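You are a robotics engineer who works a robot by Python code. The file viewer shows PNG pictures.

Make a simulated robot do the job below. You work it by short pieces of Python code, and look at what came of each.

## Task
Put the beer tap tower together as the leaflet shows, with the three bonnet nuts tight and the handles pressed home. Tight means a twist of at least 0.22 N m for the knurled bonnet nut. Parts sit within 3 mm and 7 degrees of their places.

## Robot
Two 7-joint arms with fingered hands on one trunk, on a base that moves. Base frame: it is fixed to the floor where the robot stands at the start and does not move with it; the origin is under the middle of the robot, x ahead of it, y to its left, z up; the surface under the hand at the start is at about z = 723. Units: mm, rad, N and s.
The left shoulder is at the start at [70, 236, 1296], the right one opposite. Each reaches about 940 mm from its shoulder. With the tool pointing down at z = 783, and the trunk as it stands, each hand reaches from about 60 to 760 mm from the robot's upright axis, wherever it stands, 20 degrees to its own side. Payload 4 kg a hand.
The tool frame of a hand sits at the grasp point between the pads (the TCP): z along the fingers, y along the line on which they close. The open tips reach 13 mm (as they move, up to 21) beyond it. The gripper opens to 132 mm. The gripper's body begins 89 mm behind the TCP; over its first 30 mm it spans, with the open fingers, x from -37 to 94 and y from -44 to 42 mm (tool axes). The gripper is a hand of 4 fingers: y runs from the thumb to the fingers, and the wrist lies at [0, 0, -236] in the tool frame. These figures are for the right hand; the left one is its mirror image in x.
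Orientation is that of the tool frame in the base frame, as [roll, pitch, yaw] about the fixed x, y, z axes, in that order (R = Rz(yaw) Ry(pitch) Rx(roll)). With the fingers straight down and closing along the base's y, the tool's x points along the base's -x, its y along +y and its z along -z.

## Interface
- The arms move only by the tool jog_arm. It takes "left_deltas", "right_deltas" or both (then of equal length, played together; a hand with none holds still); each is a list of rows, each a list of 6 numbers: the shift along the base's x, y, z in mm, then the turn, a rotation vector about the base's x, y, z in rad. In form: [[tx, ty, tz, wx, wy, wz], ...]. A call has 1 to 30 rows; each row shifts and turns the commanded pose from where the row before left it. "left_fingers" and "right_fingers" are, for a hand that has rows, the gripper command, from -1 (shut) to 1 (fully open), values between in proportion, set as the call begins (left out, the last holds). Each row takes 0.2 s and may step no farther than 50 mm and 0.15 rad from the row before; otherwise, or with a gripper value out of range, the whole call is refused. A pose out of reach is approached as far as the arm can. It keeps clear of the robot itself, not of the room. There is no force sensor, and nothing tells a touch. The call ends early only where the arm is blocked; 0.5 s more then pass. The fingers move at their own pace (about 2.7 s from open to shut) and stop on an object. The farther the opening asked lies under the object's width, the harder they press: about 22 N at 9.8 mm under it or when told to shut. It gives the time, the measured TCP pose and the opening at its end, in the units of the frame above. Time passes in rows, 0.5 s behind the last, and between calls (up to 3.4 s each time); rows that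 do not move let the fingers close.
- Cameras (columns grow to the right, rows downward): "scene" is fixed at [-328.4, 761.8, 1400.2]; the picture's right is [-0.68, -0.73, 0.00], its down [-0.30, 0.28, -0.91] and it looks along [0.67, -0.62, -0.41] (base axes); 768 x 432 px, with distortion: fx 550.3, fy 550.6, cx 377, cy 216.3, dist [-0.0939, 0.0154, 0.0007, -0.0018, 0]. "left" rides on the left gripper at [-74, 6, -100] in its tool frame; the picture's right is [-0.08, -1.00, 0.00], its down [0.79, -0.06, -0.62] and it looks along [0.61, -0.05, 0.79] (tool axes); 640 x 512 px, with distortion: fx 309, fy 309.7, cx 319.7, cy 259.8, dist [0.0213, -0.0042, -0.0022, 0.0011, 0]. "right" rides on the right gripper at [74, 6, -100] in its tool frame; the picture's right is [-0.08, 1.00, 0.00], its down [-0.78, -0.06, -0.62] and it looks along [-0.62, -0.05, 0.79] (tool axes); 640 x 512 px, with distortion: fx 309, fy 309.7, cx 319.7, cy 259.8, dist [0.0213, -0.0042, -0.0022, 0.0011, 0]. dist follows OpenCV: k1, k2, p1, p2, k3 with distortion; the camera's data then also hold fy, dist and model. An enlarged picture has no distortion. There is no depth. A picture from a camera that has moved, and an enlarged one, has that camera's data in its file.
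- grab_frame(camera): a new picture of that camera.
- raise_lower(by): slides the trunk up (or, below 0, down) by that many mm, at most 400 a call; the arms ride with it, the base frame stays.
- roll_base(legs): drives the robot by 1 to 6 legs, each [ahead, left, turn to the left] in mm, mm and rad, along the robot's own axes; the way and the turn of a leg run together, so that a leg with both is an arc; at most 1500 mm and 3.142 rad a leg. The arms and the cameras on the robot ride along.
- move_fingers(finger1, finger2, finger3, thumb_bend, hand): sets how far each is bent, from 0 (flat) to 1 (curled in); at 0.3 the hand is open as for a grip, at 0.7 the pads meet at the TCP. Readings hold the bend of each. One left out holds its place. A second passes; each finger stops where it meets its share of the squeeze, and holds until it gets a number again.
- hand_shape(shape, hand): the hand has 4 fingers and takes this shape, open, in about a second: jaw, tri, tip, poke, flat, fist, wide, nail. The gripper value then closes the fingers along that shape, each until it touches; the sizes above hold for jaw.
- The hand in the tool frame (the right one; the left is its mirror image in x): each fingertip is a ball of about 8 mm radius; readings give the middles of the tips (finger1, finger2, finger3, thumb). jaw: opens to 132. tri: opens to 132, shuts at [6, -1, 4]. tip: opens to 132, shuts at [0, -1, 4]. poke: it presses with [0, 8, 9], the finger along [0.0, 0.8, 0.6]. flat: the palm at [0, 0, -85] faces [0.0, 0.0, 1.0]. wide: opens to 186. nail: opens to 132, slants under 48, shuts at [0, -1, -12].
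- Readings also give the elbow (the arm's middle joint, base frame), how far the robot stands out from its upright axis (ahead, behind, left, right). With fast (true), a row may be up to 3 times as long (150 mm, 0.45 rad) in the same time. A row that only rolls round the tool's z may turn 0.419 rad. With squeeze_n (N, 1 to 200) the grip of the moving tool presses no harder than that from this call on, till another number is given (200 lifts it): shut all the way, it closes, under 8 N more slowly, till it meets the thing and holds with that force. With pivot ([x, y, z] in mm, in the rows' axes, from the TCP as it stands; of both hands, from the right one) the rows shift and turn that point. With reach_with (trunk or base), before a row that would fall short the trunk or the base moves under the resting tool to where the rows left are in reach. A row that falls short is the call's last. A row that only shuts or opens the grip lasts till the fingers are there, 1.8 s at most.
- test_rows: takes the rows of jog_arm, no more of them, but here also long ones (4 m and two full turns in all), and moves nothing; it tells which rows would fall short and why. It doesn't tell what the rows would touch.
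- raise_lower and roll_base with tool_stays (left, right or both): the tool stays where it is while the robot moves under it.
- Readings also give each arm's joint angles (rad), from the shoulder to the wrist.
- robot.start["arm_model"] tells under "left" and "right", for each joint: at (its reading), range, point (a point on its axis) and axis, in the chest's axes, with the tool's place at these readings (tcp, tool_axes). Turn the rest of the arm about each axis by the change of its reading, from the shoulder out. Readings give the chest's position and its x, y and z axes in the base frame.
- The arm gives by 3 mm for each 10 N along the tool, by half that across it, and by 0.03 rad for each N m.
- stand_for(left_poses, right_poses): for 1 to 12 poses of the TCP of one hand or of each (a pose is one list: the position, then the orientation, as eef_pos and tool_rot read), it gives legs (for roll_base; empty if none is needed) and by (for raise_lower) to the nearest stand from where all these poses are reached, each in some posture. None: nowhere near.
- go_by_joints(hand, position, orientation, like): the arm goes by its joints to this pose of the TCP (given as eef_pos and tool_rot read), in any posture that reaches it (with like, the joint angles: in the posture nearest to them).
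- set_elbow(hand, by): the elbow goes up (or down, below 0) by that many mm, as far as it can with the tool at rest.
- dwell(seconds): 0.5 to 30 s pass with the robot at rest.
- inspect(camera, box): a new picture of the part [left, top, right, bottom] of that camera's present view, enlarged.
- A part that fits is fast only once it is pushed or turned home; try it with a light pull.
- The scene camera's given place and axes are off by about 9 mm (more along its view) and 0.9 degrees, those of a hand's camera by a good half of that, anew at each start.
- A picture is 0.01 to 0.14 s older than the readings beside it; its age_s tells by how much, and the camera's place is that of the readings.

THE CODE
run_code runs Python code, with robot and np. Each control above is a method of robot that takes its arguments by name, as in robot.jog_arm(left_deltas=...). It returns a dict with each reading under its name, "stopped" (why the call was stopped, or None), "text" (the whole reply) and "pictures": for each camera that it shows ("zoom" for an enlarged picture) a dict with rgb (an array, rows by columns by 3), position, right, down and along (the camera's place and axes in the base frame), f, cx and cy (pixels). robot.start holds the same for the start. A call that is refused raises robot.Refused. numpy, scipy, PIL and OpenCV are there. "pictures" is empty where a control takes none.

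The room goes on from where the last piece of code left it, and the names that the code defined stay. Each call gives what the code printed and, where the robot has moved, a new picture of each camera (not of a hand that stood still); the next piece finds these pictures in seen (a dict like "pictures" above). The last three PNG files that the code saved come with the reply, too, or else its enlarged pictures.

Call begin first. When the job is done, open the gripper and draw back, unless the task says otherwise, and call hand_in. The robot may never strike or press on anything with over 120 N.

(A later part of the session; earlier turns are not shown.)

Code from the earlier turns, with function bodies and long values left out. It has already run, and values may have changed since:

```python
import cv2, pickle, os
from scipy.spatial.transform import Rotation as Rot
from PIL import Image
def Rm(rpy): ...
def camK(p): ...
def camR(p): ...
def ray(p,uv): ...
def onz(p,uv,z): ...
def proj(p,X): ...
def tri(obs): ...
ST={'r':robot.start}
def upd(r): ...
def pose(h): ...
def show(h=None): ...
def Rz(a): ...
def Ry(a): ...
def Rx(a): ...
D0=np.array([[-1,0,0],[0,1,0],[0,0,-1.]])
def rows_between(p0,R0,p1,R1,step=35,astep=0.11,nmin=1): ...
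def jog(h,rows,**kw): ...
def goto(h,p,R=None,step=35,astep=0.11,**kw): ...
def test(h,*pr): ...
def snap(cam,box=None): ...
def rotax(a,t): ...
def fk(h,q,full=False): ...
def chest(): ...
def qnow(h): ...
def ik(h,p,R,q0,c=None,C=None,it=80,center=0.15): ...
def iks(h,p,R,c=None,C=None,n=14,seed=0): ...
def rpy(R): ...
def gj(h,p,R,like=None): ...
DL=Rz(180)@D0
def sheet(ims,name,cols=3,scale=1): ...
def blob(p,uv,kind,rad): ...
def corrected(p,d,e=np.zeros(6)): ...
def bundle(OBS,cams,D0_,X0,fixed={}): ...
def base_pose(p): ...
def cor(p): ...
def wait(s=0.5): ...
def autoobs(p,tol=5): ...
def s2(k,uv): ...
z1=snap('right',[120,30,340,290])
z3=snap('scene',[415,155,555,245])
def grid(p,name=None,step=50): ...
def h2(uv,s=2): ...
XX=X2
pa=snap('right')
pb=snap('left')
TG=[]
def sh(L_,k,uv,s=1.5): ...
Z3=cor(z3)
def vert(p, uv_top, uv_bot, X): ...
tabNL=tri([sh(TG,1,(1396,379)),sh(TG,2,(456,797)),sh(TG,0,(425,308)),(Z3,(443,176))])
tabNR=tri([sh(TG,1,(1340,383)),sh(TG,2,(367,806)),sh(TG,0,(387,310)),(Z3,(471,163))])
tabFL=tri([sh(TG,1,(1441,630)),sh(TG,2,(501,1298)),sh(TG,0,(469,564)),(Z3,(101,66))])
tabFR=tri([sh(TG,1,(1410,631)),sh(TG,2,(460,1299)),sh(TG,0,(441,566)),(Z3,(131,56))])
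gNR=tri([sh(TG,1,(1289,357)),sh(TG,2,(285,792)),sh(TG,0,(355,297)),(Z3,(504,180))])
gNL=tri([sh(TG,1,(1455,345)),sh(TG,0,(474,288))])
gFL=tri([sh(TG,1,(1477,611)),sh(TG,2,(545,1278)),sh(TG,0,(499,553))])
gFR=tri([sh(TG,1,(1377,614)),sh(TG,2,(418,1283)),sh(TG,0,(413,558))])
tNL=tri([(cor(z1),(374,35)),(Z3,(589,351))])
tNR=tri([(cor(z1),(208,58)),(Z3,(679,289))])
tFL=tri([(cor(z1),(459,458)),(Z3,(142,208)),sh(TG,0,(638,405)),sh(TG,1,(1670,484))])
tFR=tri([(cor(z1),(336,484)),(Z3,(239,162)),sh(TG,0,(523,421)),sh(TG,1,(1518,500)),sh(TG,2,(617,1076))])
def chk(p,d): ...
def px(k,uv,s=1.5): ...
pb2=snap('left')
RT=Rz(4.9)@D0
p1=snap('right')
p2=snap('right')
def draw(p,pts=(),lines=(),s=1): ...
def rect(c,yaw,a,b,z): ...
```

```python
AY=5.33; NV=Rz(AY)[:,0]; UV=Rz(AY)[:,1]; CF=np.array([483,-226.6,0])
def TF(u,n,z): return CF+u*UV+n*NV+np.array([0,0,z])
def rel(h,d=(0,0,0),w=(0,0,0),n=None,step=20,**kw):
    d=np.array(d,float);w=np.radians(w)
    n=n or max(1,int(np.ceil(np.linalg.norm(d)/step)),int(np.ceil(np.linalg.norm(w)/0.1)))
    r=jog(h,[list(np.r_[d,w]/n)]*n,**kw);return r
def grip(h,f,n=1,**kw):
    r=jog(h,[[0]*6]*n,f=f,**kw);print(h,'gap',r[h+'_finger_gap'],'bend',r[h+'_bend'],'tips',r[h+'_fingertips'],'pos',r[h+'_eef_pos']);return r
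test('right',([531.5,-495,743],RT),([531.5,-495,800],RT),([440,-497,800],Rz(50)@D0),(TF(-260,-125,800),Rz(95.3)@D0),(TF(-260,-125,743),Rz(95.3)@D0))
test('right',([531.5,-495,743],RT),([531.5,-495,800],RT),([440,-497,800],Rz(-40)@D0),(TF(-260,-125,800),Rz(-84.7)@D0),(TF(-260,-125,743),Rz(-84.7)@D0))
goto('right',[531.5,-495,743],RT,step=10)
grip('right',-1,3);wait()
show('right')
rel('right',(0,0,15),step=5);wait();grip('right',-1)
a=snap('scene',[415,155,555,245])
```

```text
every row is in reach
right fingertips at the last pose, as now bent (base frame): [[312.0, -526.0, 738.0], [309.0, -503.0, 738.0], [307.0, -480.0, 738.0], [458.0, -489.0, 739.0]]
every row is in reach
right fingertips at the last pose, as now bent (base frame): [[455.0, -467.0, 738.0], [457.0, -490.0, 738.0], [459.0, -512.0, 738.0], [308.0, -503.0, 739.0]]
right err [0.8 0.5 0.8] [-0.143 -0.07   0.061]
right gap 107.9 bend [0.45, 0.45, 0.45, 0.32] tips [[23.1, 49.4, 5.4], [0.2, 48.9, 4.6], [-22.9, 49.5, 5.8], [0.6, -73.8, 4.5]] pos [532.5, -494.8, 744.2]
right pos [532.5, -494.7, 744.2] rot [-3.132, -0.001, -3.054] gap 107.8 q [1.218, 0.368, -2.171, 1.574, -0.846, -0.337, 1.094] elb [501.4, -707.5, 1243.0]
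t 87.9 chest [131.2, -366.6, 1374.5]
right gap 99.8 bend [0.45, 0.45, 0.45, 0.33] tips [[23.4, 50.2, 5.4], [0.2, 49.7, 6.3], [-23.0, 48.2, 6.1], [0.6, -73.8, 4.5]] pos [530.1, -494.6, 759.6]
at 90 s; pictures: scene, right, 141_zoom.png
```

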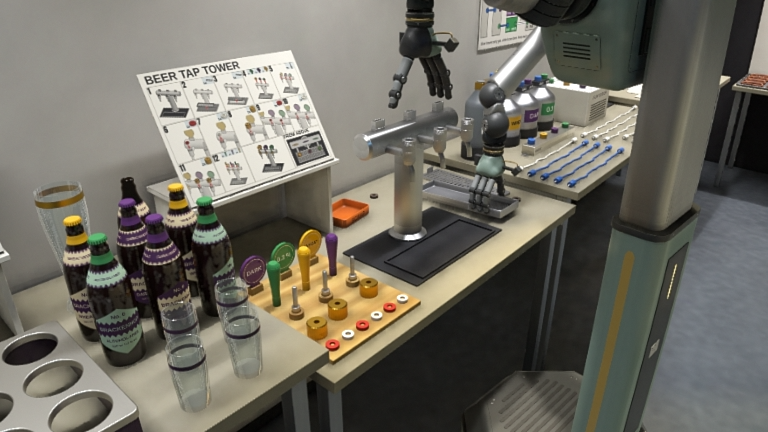

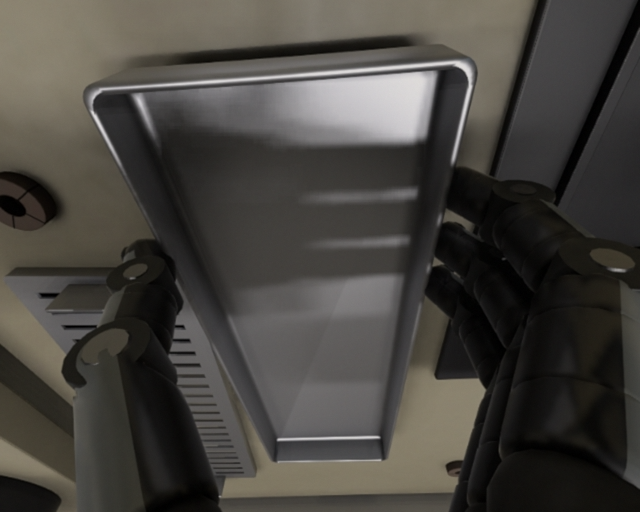

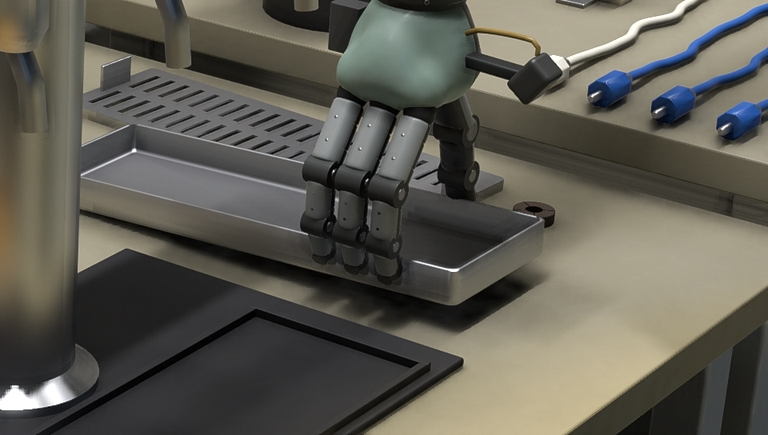

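```python
p1=snap('right');wait(0.5);p2=snap('right');grip('right',-1)
print(np.abs(p1['rgb'].astype(int)-p2['rgb']).mean())
q=cor(p2)
for z in (757,760,763): print(z,[onz(q,uv,z) for uv in ((83,88),(478,55),(389,460),(275,462))])
sheet([p1['rgb'],p2['rgb']],'a.png',2)
a=snap('scene',[400,150,540,240])
print(ST['r']['text'])
```

```text
right gap 99.5 bend [0.45, 0.45, 0.45, 0.33] tips [[22.8, 49.5, 5.1], [0.0, 48.8, 6.3], [-23.0, 48.2, 6.1], [0.6, -73.8, 4.5]] pos [530.1, -494.5, 759.5]
6.271593221028646
757 [array([ 474.216, -565.942,  757.   ]), array([ 463.978, -456.454,  757.   ]), array([ 741.029, -436.218,  757.   ]), array([ 747.261, -529.946,  757.   ])]
760 [array([ 473.677, -563.944,  760.   ]), array([ 463.746, -457.737,  760.   ]), array([ 732.497, -438.107,  760.   ]), array([ 738.542, -529.027,  760.   ])]
763 [array([ 473.138, -561.947,  763.   ]), array([ 463.513, -459.02 ,  763.   ]), array([ 723.964, -439.996,  763.   ]), array([ 729.822, -528.108,  763.   ])]
t: 90.7
left_eef_pos: [473.9, -111.5, 1139.7]
left_tool_rot: [-3.138, 0.003, -0.002]
left_finger_gap: 131.7
left_shape: jaw
left_bend: [0.3, 0.3, 0.3, 0.3]
left_fingertips: [[-22.9, 72.9, 5.5], [-0.1, 74.0, 4.8], [22.3, 73.9, 4.2], [0.4, -76.2, 3.5]]
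left_joint angles: [2.149, 1.058, -1.899, 2.52, -1.456, 0.307, 1.435]
left_elbow: [374.2, 153.9, 1471.6]
right_eef_pos: [530.1, -494.5, 759.5]
right_tool_rot: [-3.141, 0.002, -3.051]
right_finger_gap: 99.5
right_shape: jaw
right_bend: [0.45, 0.45, 0.45, 0.33]
right_fingertips: [[22.8, 49.5, 5.1], [0.0, 48.8, 6.3], [-23.0, 48.2, 6.1], [0.6, -73.8, 4.5]]
right_joint angles: [1.243, 0.393, -2.159, 1.627, -0.867, -0.344, 1.108]
right_elbow: [503.0, -713.7, 1252.2]
right joints allow a turn about the tool's z of: [2.269, -4.363]
trunk travel left (down, up): [-855.0, 85.0]
robot x, y, heading: [128.2, -366.0, -0.007]
stands out: [492.0, 288.0, 597.0, 424.0]
chest position: [131.8, -366.5, 1374.4]
chest axes: [[1.0, -0.0052, -0.0033], [0.0052, 1.0, -0.0007], [0.0033, 0.0007, 1.0]]
at 91 s; pictures: scene, a.png
```

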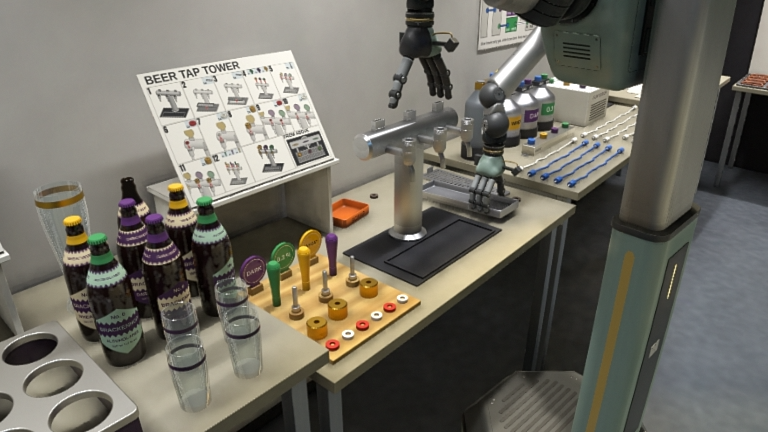

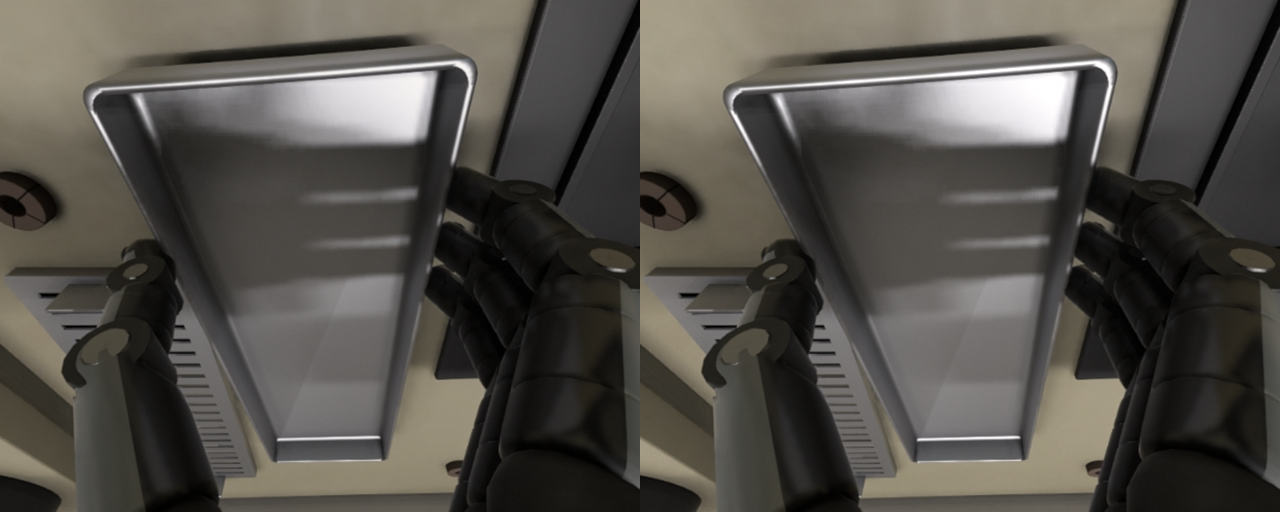

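```python
rel('right',Rz(4.9)@[-96,12,0],step=12);wait();p1=snap('right')
rel('right',(0,0,-15),step=4);wait();p2=snap('right')
grip('right',1,3);wait();p3=snap('right')
sheet([p1['rgb'],p2['rgb'],p3['rgb']],'a.png',3)
a=snap('scene',[415,155,555,245])
```

```text
right gap 131.5 bend [0.3, 0.3, 0.3, 0.3] tips [[22.3, 73.7, 5.0], [0.3, 73.7, 5.6], [-22.6, 74.0, 4.9], [-0.1, -76.5, 2.6]] pos [435.9, -490.5, 743.0]
at 98 s; pictures: scene, right, a.png
```

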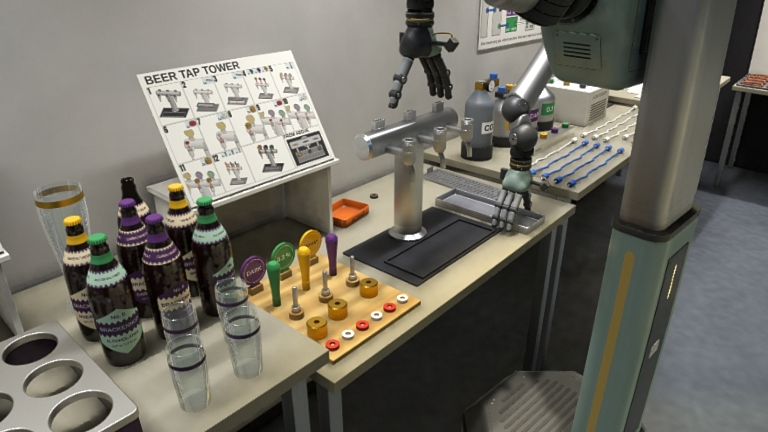

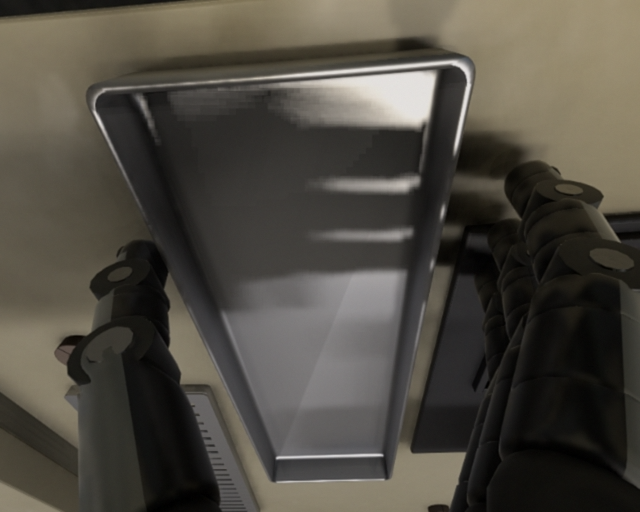

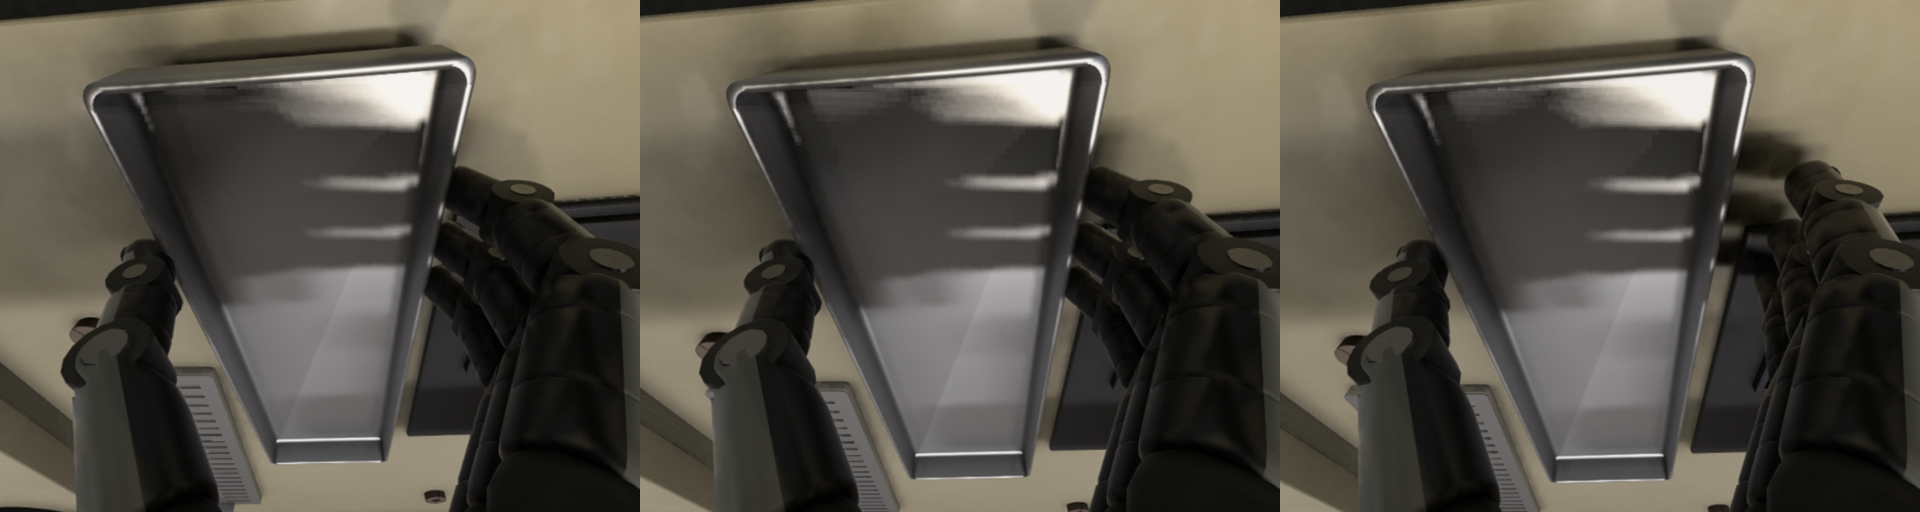

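```python
q=cor(p3);cs=np.array([onz(q,uv,744) for uv in ((85,88),(476,55),(392,480),(272,483))]);print(cs)
nc=(cs[0]+cs[1])/2;fc=(cs[2]+cs[3])/2;yaw=np.degrees(np.arctan2(*(fc-nc)[1::-1]));tc=nc+Rz(yaw)[:,0]*159;print(yaw,tc)
rel('right',(0,-3,0));rel('right',(0,0,35))
RT=Rz(yaw)@D0
goto('right',[tc[0],tc[1],780],RT);goto('right',[tc[0],tc[1],743],RT,step=10);wait()
ims=[snap('right')['rgb']]
for f in (0.8,0.68,0.6,0.54):
    grip('right',f,2,squeeze_n=12);ims.append(snap('right')['rgb'])
wait(1);ims.append(snap('right')['rgb'])
sheet(ims,'a.png',3)
```

```text
[[ 378.022 -558.049  744.   ]
 [ 368.282 -453.803  744.   ]
 [ 678.631 -424.583  744.   ]
 [ 689.056 -530.151  744.   ]]
5.251951664159367 [ 531.485 -491.372  744.   ]
right err [-0.985  0.672 -1.1  ] [-0.267  0.033 -0.176]
right err [-0.085 -1.328 -0.1  ] [ 0.485  0.102 -0.119]
right gap 118.0 bend [0.34, 0.34, 0.34, 0.34] tips [[23.3, 68.2, 4.2], [0.2, 67.1, 4.4], [-22.7, 67.5, 4.3], [0.2, -69.4, 3.2]] pos [531.2, -492.9, 743.2]
right gap 109.8 bend [0.36, 0.36, 0.36, 0.37] tips [[23.4, 63.6, 4.8], [-0.3, 63.7, 6.1], [-23.5, 62.7, 5.2], [0.3, -65.1, 4.2]] pos [533.3, -492.7, 744.0]
right gap 107.4 bend [0.38, 0.38, 0.38, 0.38] tips [[22.5, 61.1, 6.2], [0.3, 61.7, 4.6], [-23.2, 60.8, 6.1], [0.3, -62.5, 4.3]] pos [533.0, -492.9, 744.2]
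right gap 107.3 bend [0.38, 0.38, 0.38, 0.38] tips [[22.5, 61.1, 6.2], [-1.1, 60.6, 5.8], [-23.2, 60.8, 6.1], [-0.3, -62.8, 4.3]] pos [532.9, -492.9, 744.3]
at 107 s; pictures: scene, right, a.png
```

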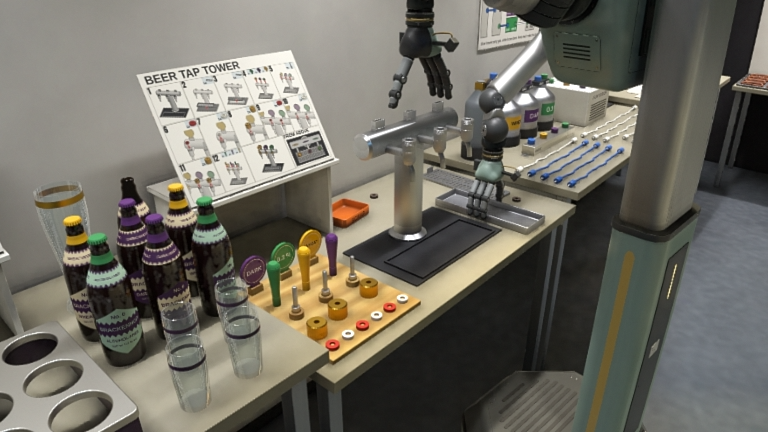

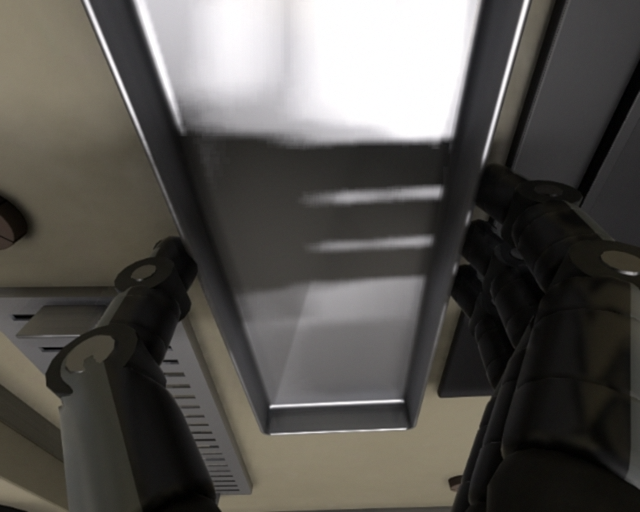

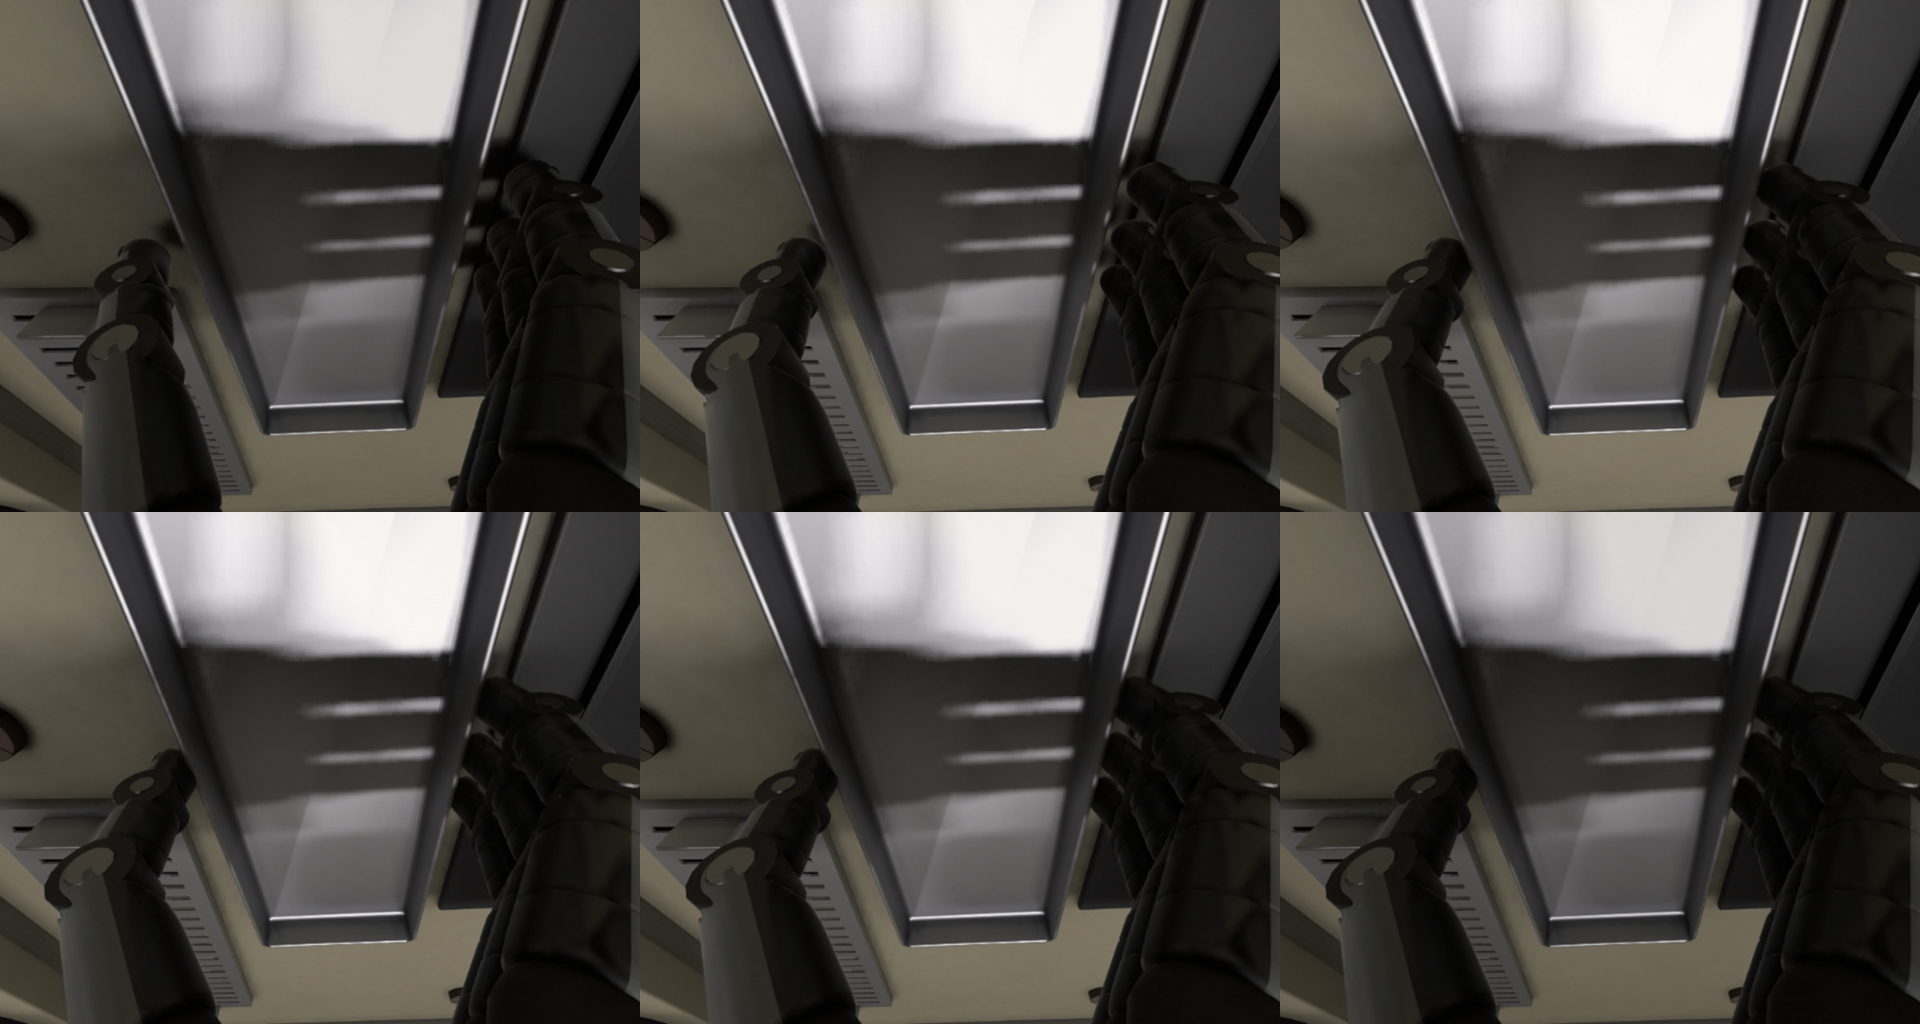

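```python
grip('right',0.72,2);rel('right',(0,0,-4));grip('right',0.6,2);grip('right',0.53,2)
rel('right',(0,0,12),step=4);wait();grip('right',0.53)
p=snap('right');a=snap('scene',[415,155,555,245])
```

```text
right gap 113.6 bend [0.36, 0.36, 0.36, 0.36] tips [[22.4, 63.9, 5.7], [0.0, 64.0, 5.5], [-23.0, 63.4, 6.0], [0.2, -66.1, 3.3]] pos [533.3, -492.4, 743.6]
right gap 108.4 bend [0.37, 0.37, 0.37, 0.38] tips [[22.8, 61.9, 6.2], [-0.2, 62.1, 5.5], [-23.2, 61.7, 6.6], [0.6, -62.0, 4.0]] pos [532.6, -494.1, 739.8]
right gap 107.8 bend [0.38, 0.38, 0.38, 0.38] tips [[22.8, 61.9, 6.2], [0.0, 60.6, 6.2], [-23.3, 60.7, 6.5], [-0.3, -60.9, 4.2]] pos [532.6, -494.1, 739.8]
right gap 107.5 bend [0.38, 0.38, 0.38, 0.38] tips [[22.8, 61.9, 6.2], [-0.6, 61.3, 5.7], [-23.3, 60.7, 6.5], [-0.3, -60.9, 4.2]] pos [531.4, -492.7, 750.5]
at 113 s; pictures: scene, right, 185_zoom.png
```

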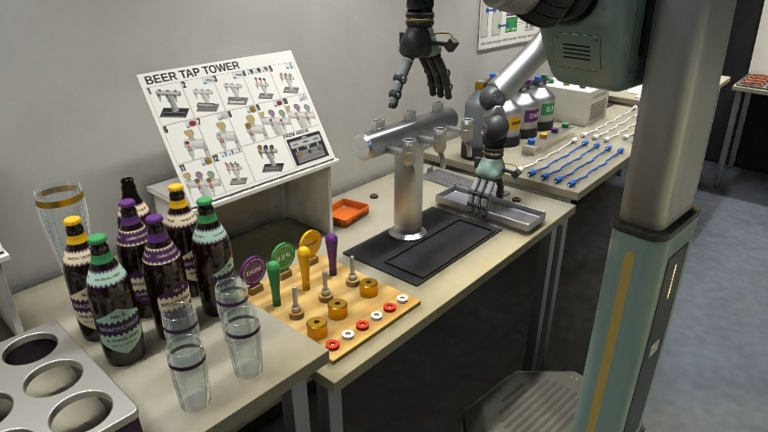

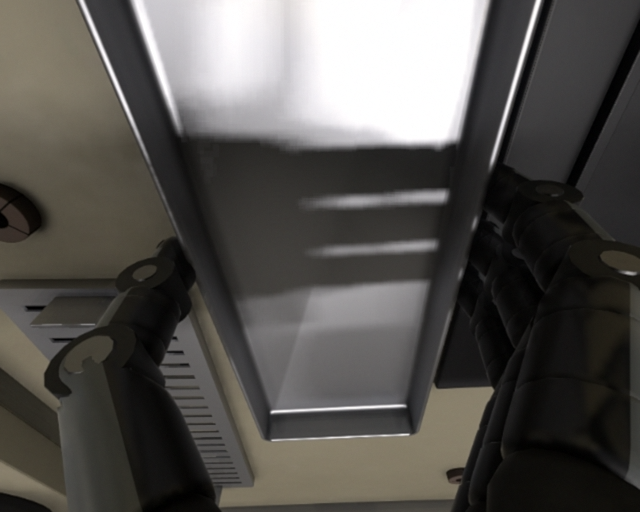

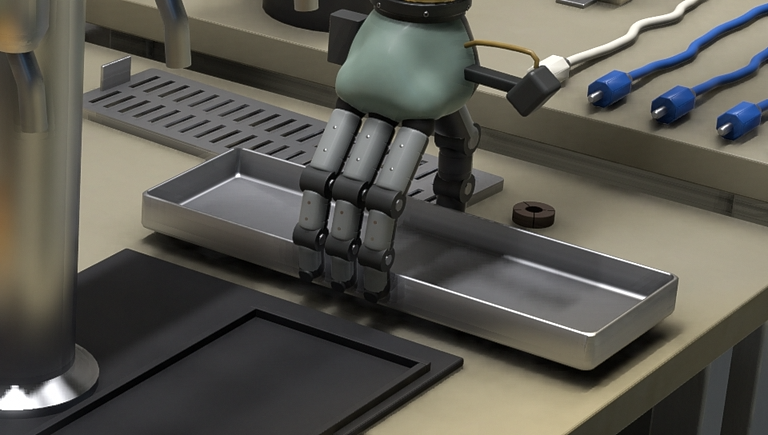

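```python
rel('right',(0,0,40),step=10)
goto('right',[440,-497,790],Rz(50)@D0,step=15,astep=0.07)
goto('right',TF(-260,-125,790),Rz(90+AY)@D0,step=15,astep=0.07)
goto('right',TF(-260,-125,752),Rz(90+AY)@D0,step=10);wait();grip('right',0.53)
p=snap('right');a=snap('scene',[400,170,600,290])
Image.fromarray(draw(p,lines=[rect(TF(-260,-125,0),AY,108,318,756),rect(CF,AY,114,324,728)],s=1.5)).save('a.png')
```

```text
right err [-0.7  0.6  1.4] [-0.227 -0.003 -0.118]
right err [ 1.008 -0.613 -0.5  ] [ 0.003 -0.034  0.502]
right err [-1.992  1.487 -0.5  ] [ 0.138 -0.251 -0.071]
right gap 107.9 bend [0.37, 0.37, 0.37, 0.38] tips [[22.8, 61.9, 6.2], [-0.6, 61.3, 5.7], [-23.6, 62.6, 6.0], [-0.3, -60.9, 4.2]] pos [380.8, -495.2, 751.1]
at 122 s; pictures: scene, right, a.png
```

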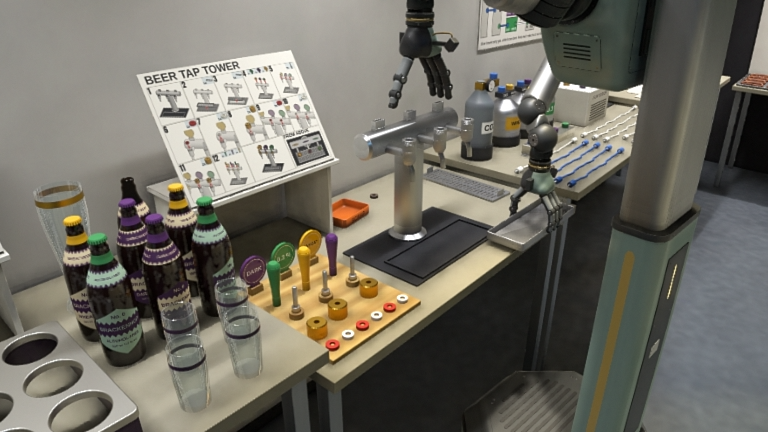

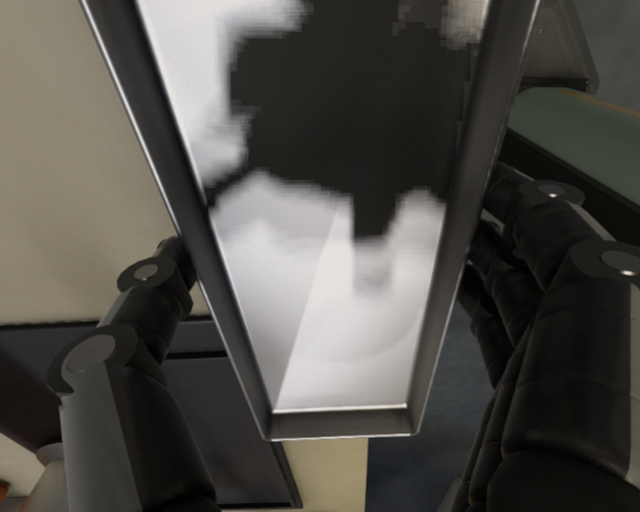

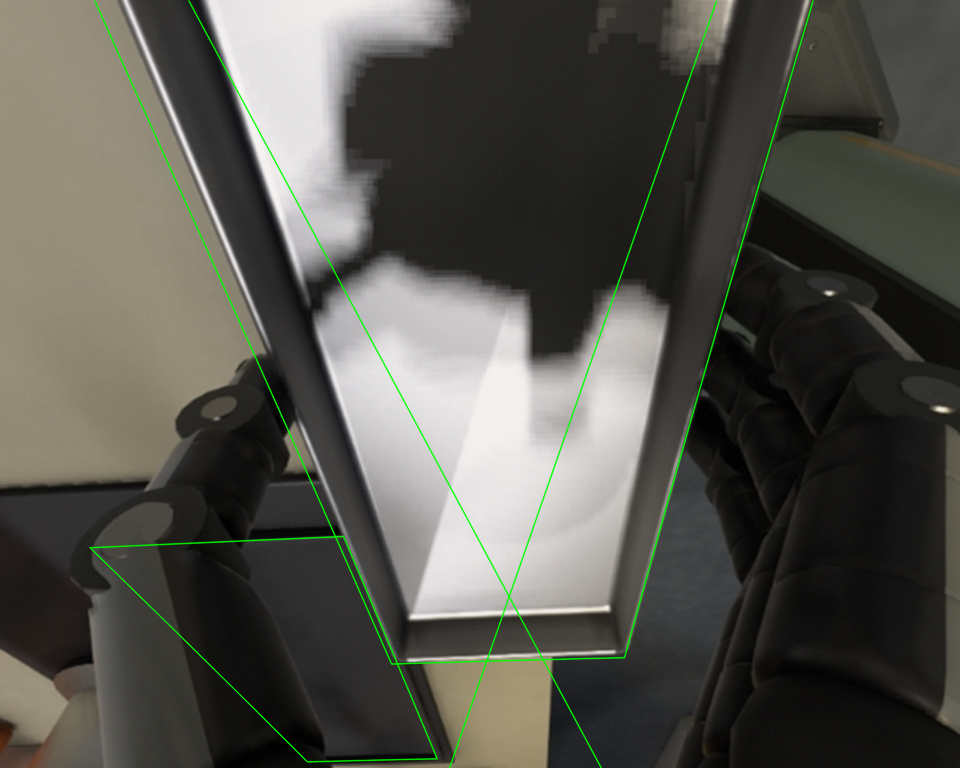

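```python
def un(X): d=np.array(X)-CF;return np.array([d@UV,d@NV,X[2]])
q=cor(p)
print('table edge',un(onz(q,(367,445),719)),un(onz(q,(366,505),719)),'mat edge',un(onz(q,(301,507),723)),un(onz(q,(284,445),723)))
print('tray',un(onz(q,(262,441),755.5)),un(onz(q,(418,436),755.5)),un(onz(q,(81,0),755.5)),un(onz(q,(541,0),755.5)))
rel('right',NV*2+[0,0,-12.5],step=3);wait();show('right')
grip('right',0.7,2);grip('right',0.95,2)
rel('right',(0,0,60),step=15);wait()
p=snap('right');a=snap('scene',[440,170,600,270])
```

```text
table edge [   5.793 -152.563  719.   ] [ 203.837 -155.625  719.   ] mat edge [190.875 -66.651 723.   ] [ -9.953 -71.698 723.   ]
tray [-101.663  -72.068  755.5  ] [-102.753 -180.348  755.5  ] [-338.98   -74.869  755.5  ] [-331.638 -179.132  755.5  ]
right pos [383.1, -496.9, 740.3] rot [-3.141, 0.004, -1.479] gap 107.9 q [1.068, 0.457, -2.208, 1.902, -0.838, -0.688, -0.339] elb [470.8, -734.4, 1200.4]
t 124.1 chest [131.6, -367.4, 1373.3]
right gap 110.5 bend [0.36, 0.36, 0.36, 0.37] tips [[22.8, 64.4, 4.9], [-0.7, 63.7, 5.4], [-22.9, 63.3, 5.4], [0.2, -63.6, 3.2]] pos [384.3, -495.9, 738.7]
right gap 128.9 bend [0.31, 0.31, 0.31, 0.31] tips [[23.3, 72.2, 5.3], [0.2, 71.5, 5.7], [-23.4, 72.0, 5.8], [0.1, -73.7, 4.0]] pos [384.3, -495.8, 738.8]
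at 128 s; pictures: scene, right, 203_zoom.png
```

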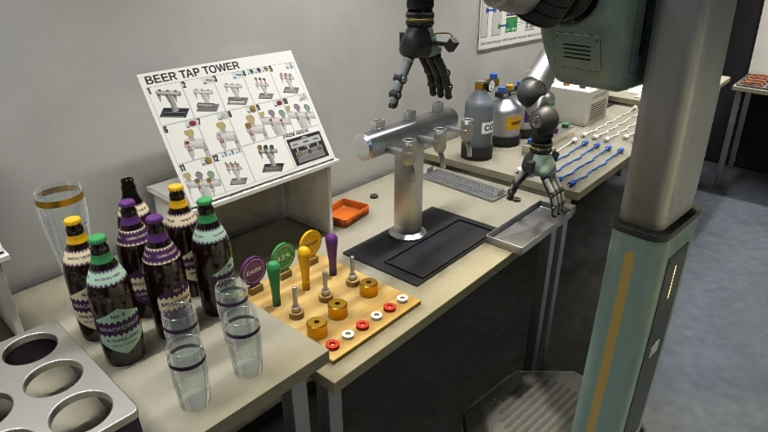

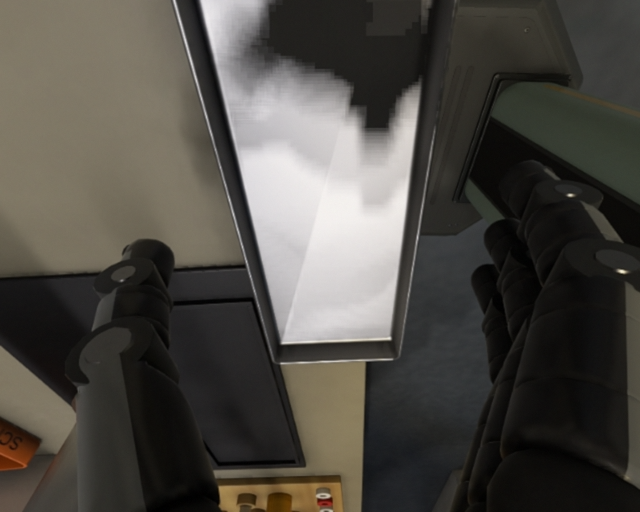

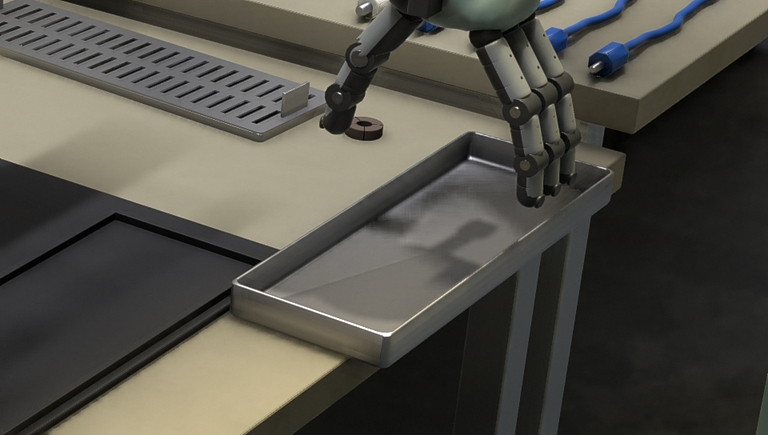

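```python
RR25=Rz(AY)@Ry(-25)@D0;RL25=Rz(AY)@Ry(-25)@DL
PR=[TF(-418,-125,738),TF(-418,-125,790),TF(-158,0,743)];PL=[TF(-102,-125,738),TF(-102,-125,790),TF(158,0,743)]
for bx,by,cz in [(130,-366,1375),(60,-366,1375),(0,-366,1375),(0,-366,1280),(-60,-366,1280)]:
    print(bx,by,cz)
    for h,PP,R in (('right',PR,RR25),('left',PL,RL25)):
        for p in (PP[0],PP[2]):
            q,e,mg,el=ik(h,p,R,qnow(h),c=np.array([bx+4,by,cz]),C=np.eye(3));print('  ',h,q,round(e,1),round(mg,2),el)
print(robot.stand_for(left_poses=[list(map(float,p))+rpy(RL25) for p in PL],right_poses=[list(map(float,p))+rpy(RR25) for p in PR])['text'])
```

```text
130 -366 1375
   right [ 0.311  1.138 -1.759  1.973  0.414 -0.767 -0.31 ] 0.0 0.54 [ 248.23  -903.447 1208.87 ]
   right [ 0.676  0.409 -1.773  1.708 -0.425 -1.191  0.507] 0.0 0.79 [ 403.171 -710.954 1114.249]
   left [ 0.621  0.274 -1.961  1.777 -0.831 -1.452  1.285] 0.0 0.56 [ 390.508  -64.096 1090.623]
   left [ 0.547  1.09  -1.796  1.929  0.125 -0.873  0.095] 0.0 0.58 [ 292.454  163.782 1211.424]
60 -366 1375
   right [ 0.491  1.105 -1.737  1.906  0.127 -0.759 -0.1  ] 0.0 0.61 [ 212.727 -897.435 1211.616]
   right [ 0.72   0.375 -1.666  1.565 -0.532 -1.064  0.493] 0.0 0.78 [ 349.346 -699.277 1122.799]
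   left [ 0.716  0.291 -1.907  1.717 -0.811 -1.311  1.198] 0.0 0.65 [ 347.146  -58.785 1111.742]
   left [ 0.709  1.018 -1.783  1.813 -0.144 -0.809  0.297] 0.0 0.7 [ 261.338  149.58  1213.119]
0 -366 1375
   right [ 0.617  1.048 -1.712  1.812 -0.079 -0.714  0.041] 0.0 0.7 [ 182.972 -886.477 1210.199]
   right [ 0.78   0.323 -1.624  1.406 -0.581 -0.942  0.471] 0.0 0.72 [ 308.462 -681.348 1134.006]
   left [ 0.781  0.295 -1.862  1.635 -0.778 -1.191  1.103] 0.0 0.69 [ 304.65   -57.694 1127.502]
   left [ 0.813  0.936 -1.772  1.679 -0.298 -0.725  0.398] 0.0 0.79 [ 233.923  131.553 1212.695]
0 -366 1280
   right [ 0.794  1.214 -1.715  2.099 -0.326 -0.803  0.215] 0.0 0.41 [ 174.513 -915.642 1172.487]
   right [ 1.049  0.329 -1.717  1.646 -1.021 -0.903  1.013] 0.0 0.44 [ 362.024 -683.635 1108.565]
   left [ 1.278 -0.    -2.215  1.883 -1.269 -0.861  2.093] 0.0 0.2 [ 397.622 -155.258 1163.108]
   left [ 1.005  1.072 -1.769  1.95  -0.583 -0.783  0.606] 0.0 0.56 [ 230.387  160.277 1171.918]
-60 -366 1280
   right [ 0.907  1.121 -1.698  1.962 -0.482 -0.715  0.32 ] 0.0 0.55 [ 149.033 -900.236 1167.684]
   right [ 1.093  0.293 -1.706  1.468 -0.938 -0.781  0.867] 0.0 0.53 [ 312.004 -671.441 1120.787]
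   left [ 1.247  0.133 -2.08   1.77  -1.173 -0.848  1.763] 0.0 0.29 [ 335.471 -111.084 1156.096]
   left [ 1.086  0.97  -1.769  1.78  -0.648 -0.674  0.631] 0.0 0.73 [ 203.863  139.082 1171.916]
legs: []
by: 0.0
at 128 s; pictures: scene
```

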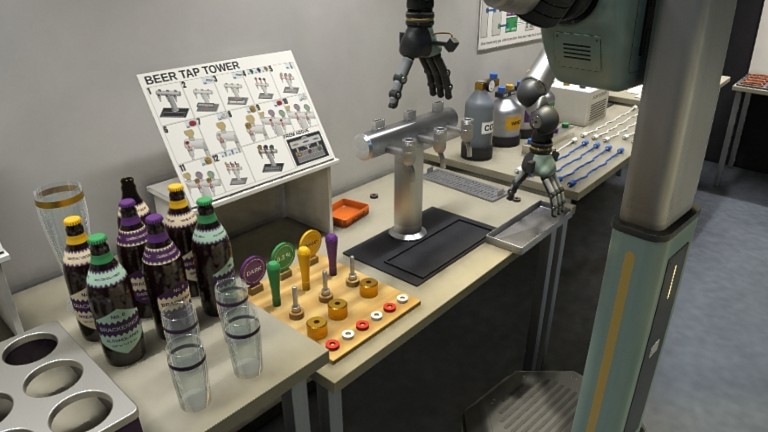

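```python
rel('right',(0,0,50))
upd(robot.roll_base(legs=[[-140,0,0]]))
for h in ('left','right'): r=upd(robot.hand_shape(shape='tip',hand=h));print(r[h+'_bend'],r[h+'_fingertips'])
def segd(a,b,c,d):
    s=np.linspace(0,1,25)[:,None];A=a+(b-a)*s;B=c+(d-c)*s
    return np.linalg.norm(A[:,None]-B[None],axis=2).min()
def env():
    E={}
    for k,u in (('L',120),('M',0),('R',-120)):
        E['tap'+k]=(TF(u,21,975),TF(u,21,TOP),18);E['spout'+k]=(TF(u,6,925),TF(u,15,975),8);E['badge'+k]=(TF(u,116,1050),TF(u,116,BTOP),BR)
    E['bar']=(TF(-160,116,1008),TF(160,116,1008),40);E['col']=(TF(0,116,720),TF(0,116,1000),38)
    E['co2']=(np.array([830,-830,760.]),np.array([830,-830,1060.]),65)
    E['bottles']=(np.array([520,385,1000.]),np.array([640,395,1000.]),45);E['glass']=(np.array([330,385,890.]),np.array([410,385,890.]),45)
    E['leaf']=(np.array([680,-40,960.]),np.array([640,340,960.]),20);E['leaf2']=(np.array([800,-30,1190.]),np.array([760,350,1190.]),20)
    return E
TOP=1030;BTOP=1060;BR=18
def clear(h,q=None,c=None,C=None,skip=()):
    if c is None: c,C=chest()
    if q is None: q=qnow(h)
    p,R,pts,axs=fk(h,q,True);W=lambda x:c+C@x+[4,0,0]
    sx=1 if h=='right' else -1
    L={'upper':(W(pts[1]),W(pts[3]),62),'fore':(W(pts[3]),W(pts[4]),55),'wrist':(W(pts[4]),W(pts[5]),48),'palm':(W(pts[5]),W(p-R[:,2]*110),44),'cam':(W(p+R@[60*sx,6,-105]),W(p+R@[78*sx,6,-105]),22)}
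    out=sorted((segd(a,b,cc,d)-r-r2,k,k2) for k,(a,b,r) in L.items() for k2,(cc,d,r2) in env().items() if k2 not in skip)
    return [(round(float(d)),k,k2) for d,k,k2 in out[:2]]
def preview(h,*pr):
    q=qnow(h);p0,R0=pose(h);worst=None
    for p,R in pr:
        for s in np.linspace(0,1,6)[1:]:
            w=Rot.from_matrix(R@R0.T).as_rotvec()
            q,e,mg,el=ik(h,p0+(np.array(p)-p0)*s,Rot.from_rotvec(w*s).as_matrix()@R0,q,it=25,center=0.05)
            cl=clear(h,q)[0]
            if worst is None or cl<worst: worst=cl
        p0,R0=np.array(p,float),R
    r=robot.test_rows(**{h+'_deltas':[[float(x) for x in a] for a in sum([rows_between(*a_,*b_,1000,0.8) for a_,b_ in zip([pose(h)]+[(np.array(p,float),R) for p,R in pr[:-1]],pr)],[])]})
    ok='every row' in r['text'];print(h,'preview worst',worst,'q',q,'ok' if ok else r['text'].split('\n')[0]);return ok
show()
if preview('right',(TF(-418,-140,850),Rz(AY)@D0),(TF(-418,-140,800),RR25)):
    goto('right',TF(-418,-140,850),Rz(AY)@D0);goto('right',TF(-418,-140,800),RR25)
if preview('left',([320,-150,1000],RL25),(TF(-102,-140,800),RL25)):
    goto('left',[320,-150,1000],RL25);print(clear('left'));goto('left',TF(-102,-140,800),RL25);print(clear('left'))
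show()
```

```text
[0.03, 0.3, 0.03, 0.25] [[-22.6, 99.5, -10.1], [-0.1, 74.0, 4.8], [23.2, 99.6, -9.5], [0.6, -75.7, 3.1]]
[0.02, 0.3, 0.04, 0.26] [[22.6, 102.3, -11.0], [-0.2, 74.5, 4.6], [-22.8, 100.0, -9.3], [0.3, -76.1, 4.0]]
left pos [331.9, -111.8, 1138.3] rot [-3.137, 0.003, -0.007] gap 131.7 q [2.15, 1.058, -1.897, 2.517, -1.457, 0.312, 1.435] elb [228.1, 153.5, 1472.1]
right pos [239.7, -496.1, 850.4] rot [-3.138, 0.005, -1.482] gap 131.4 q [1.246, 0.492, -2.103, 2.225, -1.164, -0.644, 0.009] elb [347.5, -745.5, 1257.5]
t 132.7 chest [-12.8, -367.6, 1374.0]
right preview worst (228, 'fore', 'tapR') q [ 0.949  1.123 -1.971  2.003 -0.198 -0.769  0.224] ok
right err [-0.634  1.698 -0.5  ] [0.085 0.066 0.262]
right err [2.266 0.598 1.3  ] [-0.266  0.282 -0.25 ]
left preview worst (113, 'palm', 'tapL') q [ 1.216  0.019 -2.245  1.796 -1.16  -0.901  1.975] left hand would fall short: row 1, 2 (row 1: joint 4, 5 at its end (1 is at the shoulder); short by 144.0 mm and 0.436 rad; another posture of the arm reaches the last pose; with reach_with the robot looks for a place from which the rows are in reach)
left pos [330.9, -112.2, 1139.8] rot [-3.137, 0.001, -0.007] gap 131.7 q [2.147, 1.058, -1.899, 2.517, -1.456, 0.305, 1.433] elb [229.9, 156.4, 1473.3]
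right pos [384.7, -655.2, 801.3] rot [-3.137, 0.431, -3.051] gap 131.4 q [1.011, 1.112, -2.04, 2.014, -0.199, -0.78, 0.258] elb [192.3, -902.1, 1268.0]
t 138.1 chest [-12.5, -367.6, 1375.2]
at 138 s; pictures: scene, right, left
```

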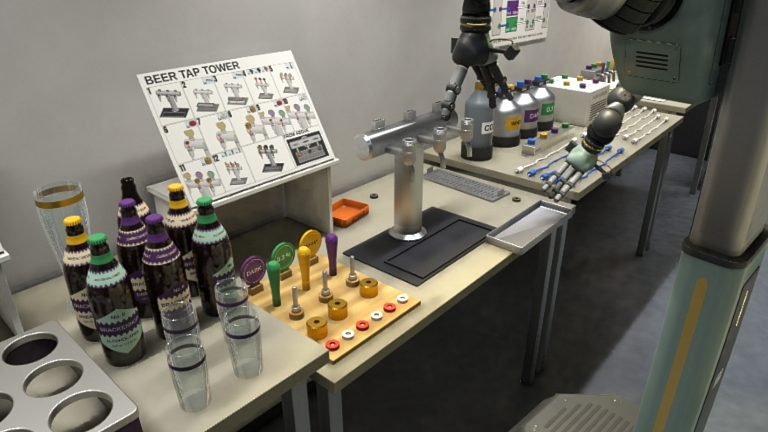

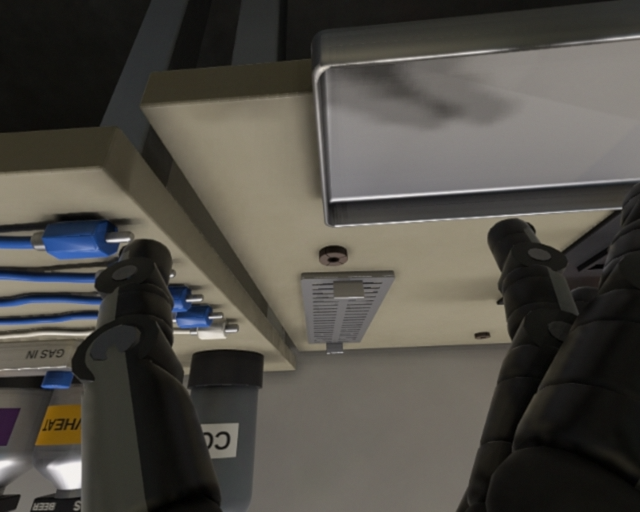

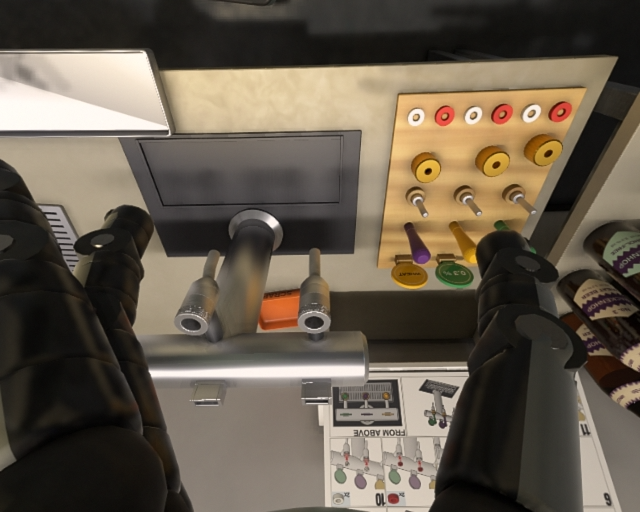

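```python
PLa=snap('left')
way=[([335,-150,860],DL),(TF(-20,-140,820),Rz(AY)@Ry(-15)@DL),(TF(-102,-140,800),RL25)]
if preview('left',*way):
    for w in way: goto('left',*w);print(clear('left'))
wait();show()
pl=snap('left');pr=snap('right')
sheet([draw(p,lines=[rect(TF(-260,-125,0),AY,108,318,744)[k*12:k*12+12] for k in ks],s=1.5) for p,ks in ((pr,(0,3)),(pl,(1,3)))],'a.png',2)
```

```text
left preview worst (97, 'palm', 'tapL') q [ 1.091  0.126 -2.079  1.783 -1.242 -1.007  1.844] ok
left err [ 0.8 -1.5 -2. ] [ 0.264  0.171 -0.287]
[(101, 'palm', 'tapL'), (101, 'palm', 'spoutL')]
left err [ 0.137 -0.182  1.2  ] [-0.527 -0.061 -0.029]
[(123, 'palm', 'spoutM'), (129, 'fore', 'tapM')]
left err [-1.08   0.664  0.6  ] [ 0.211 -0.249  0.258]
[(134, 'fore', 'tapM'), (137, 'upper', 'tapL')]
left pos [352.0, -340.5, 800.7] rot [-3.138, -0.441, 0.096] gap 131.7 q [1.115, 0.105, -2.11, 1.803, -1.267, -0.998, 1.915] elb [360.0, -130.4, 1205.8]
right pos [384.6, -655.6, 800.8] rot [-3.14, 0.432, -3.05] gap 131.4 q [1.031, 1.114, -2.063, 2.023, -0.195, -0.78, 0.265] elb [193.9, -904.1, 1266.0]
t 144.1 chest [-10.9, -369.7, 1372.4]
at 144 s; pictures: scene, left, a.png
```

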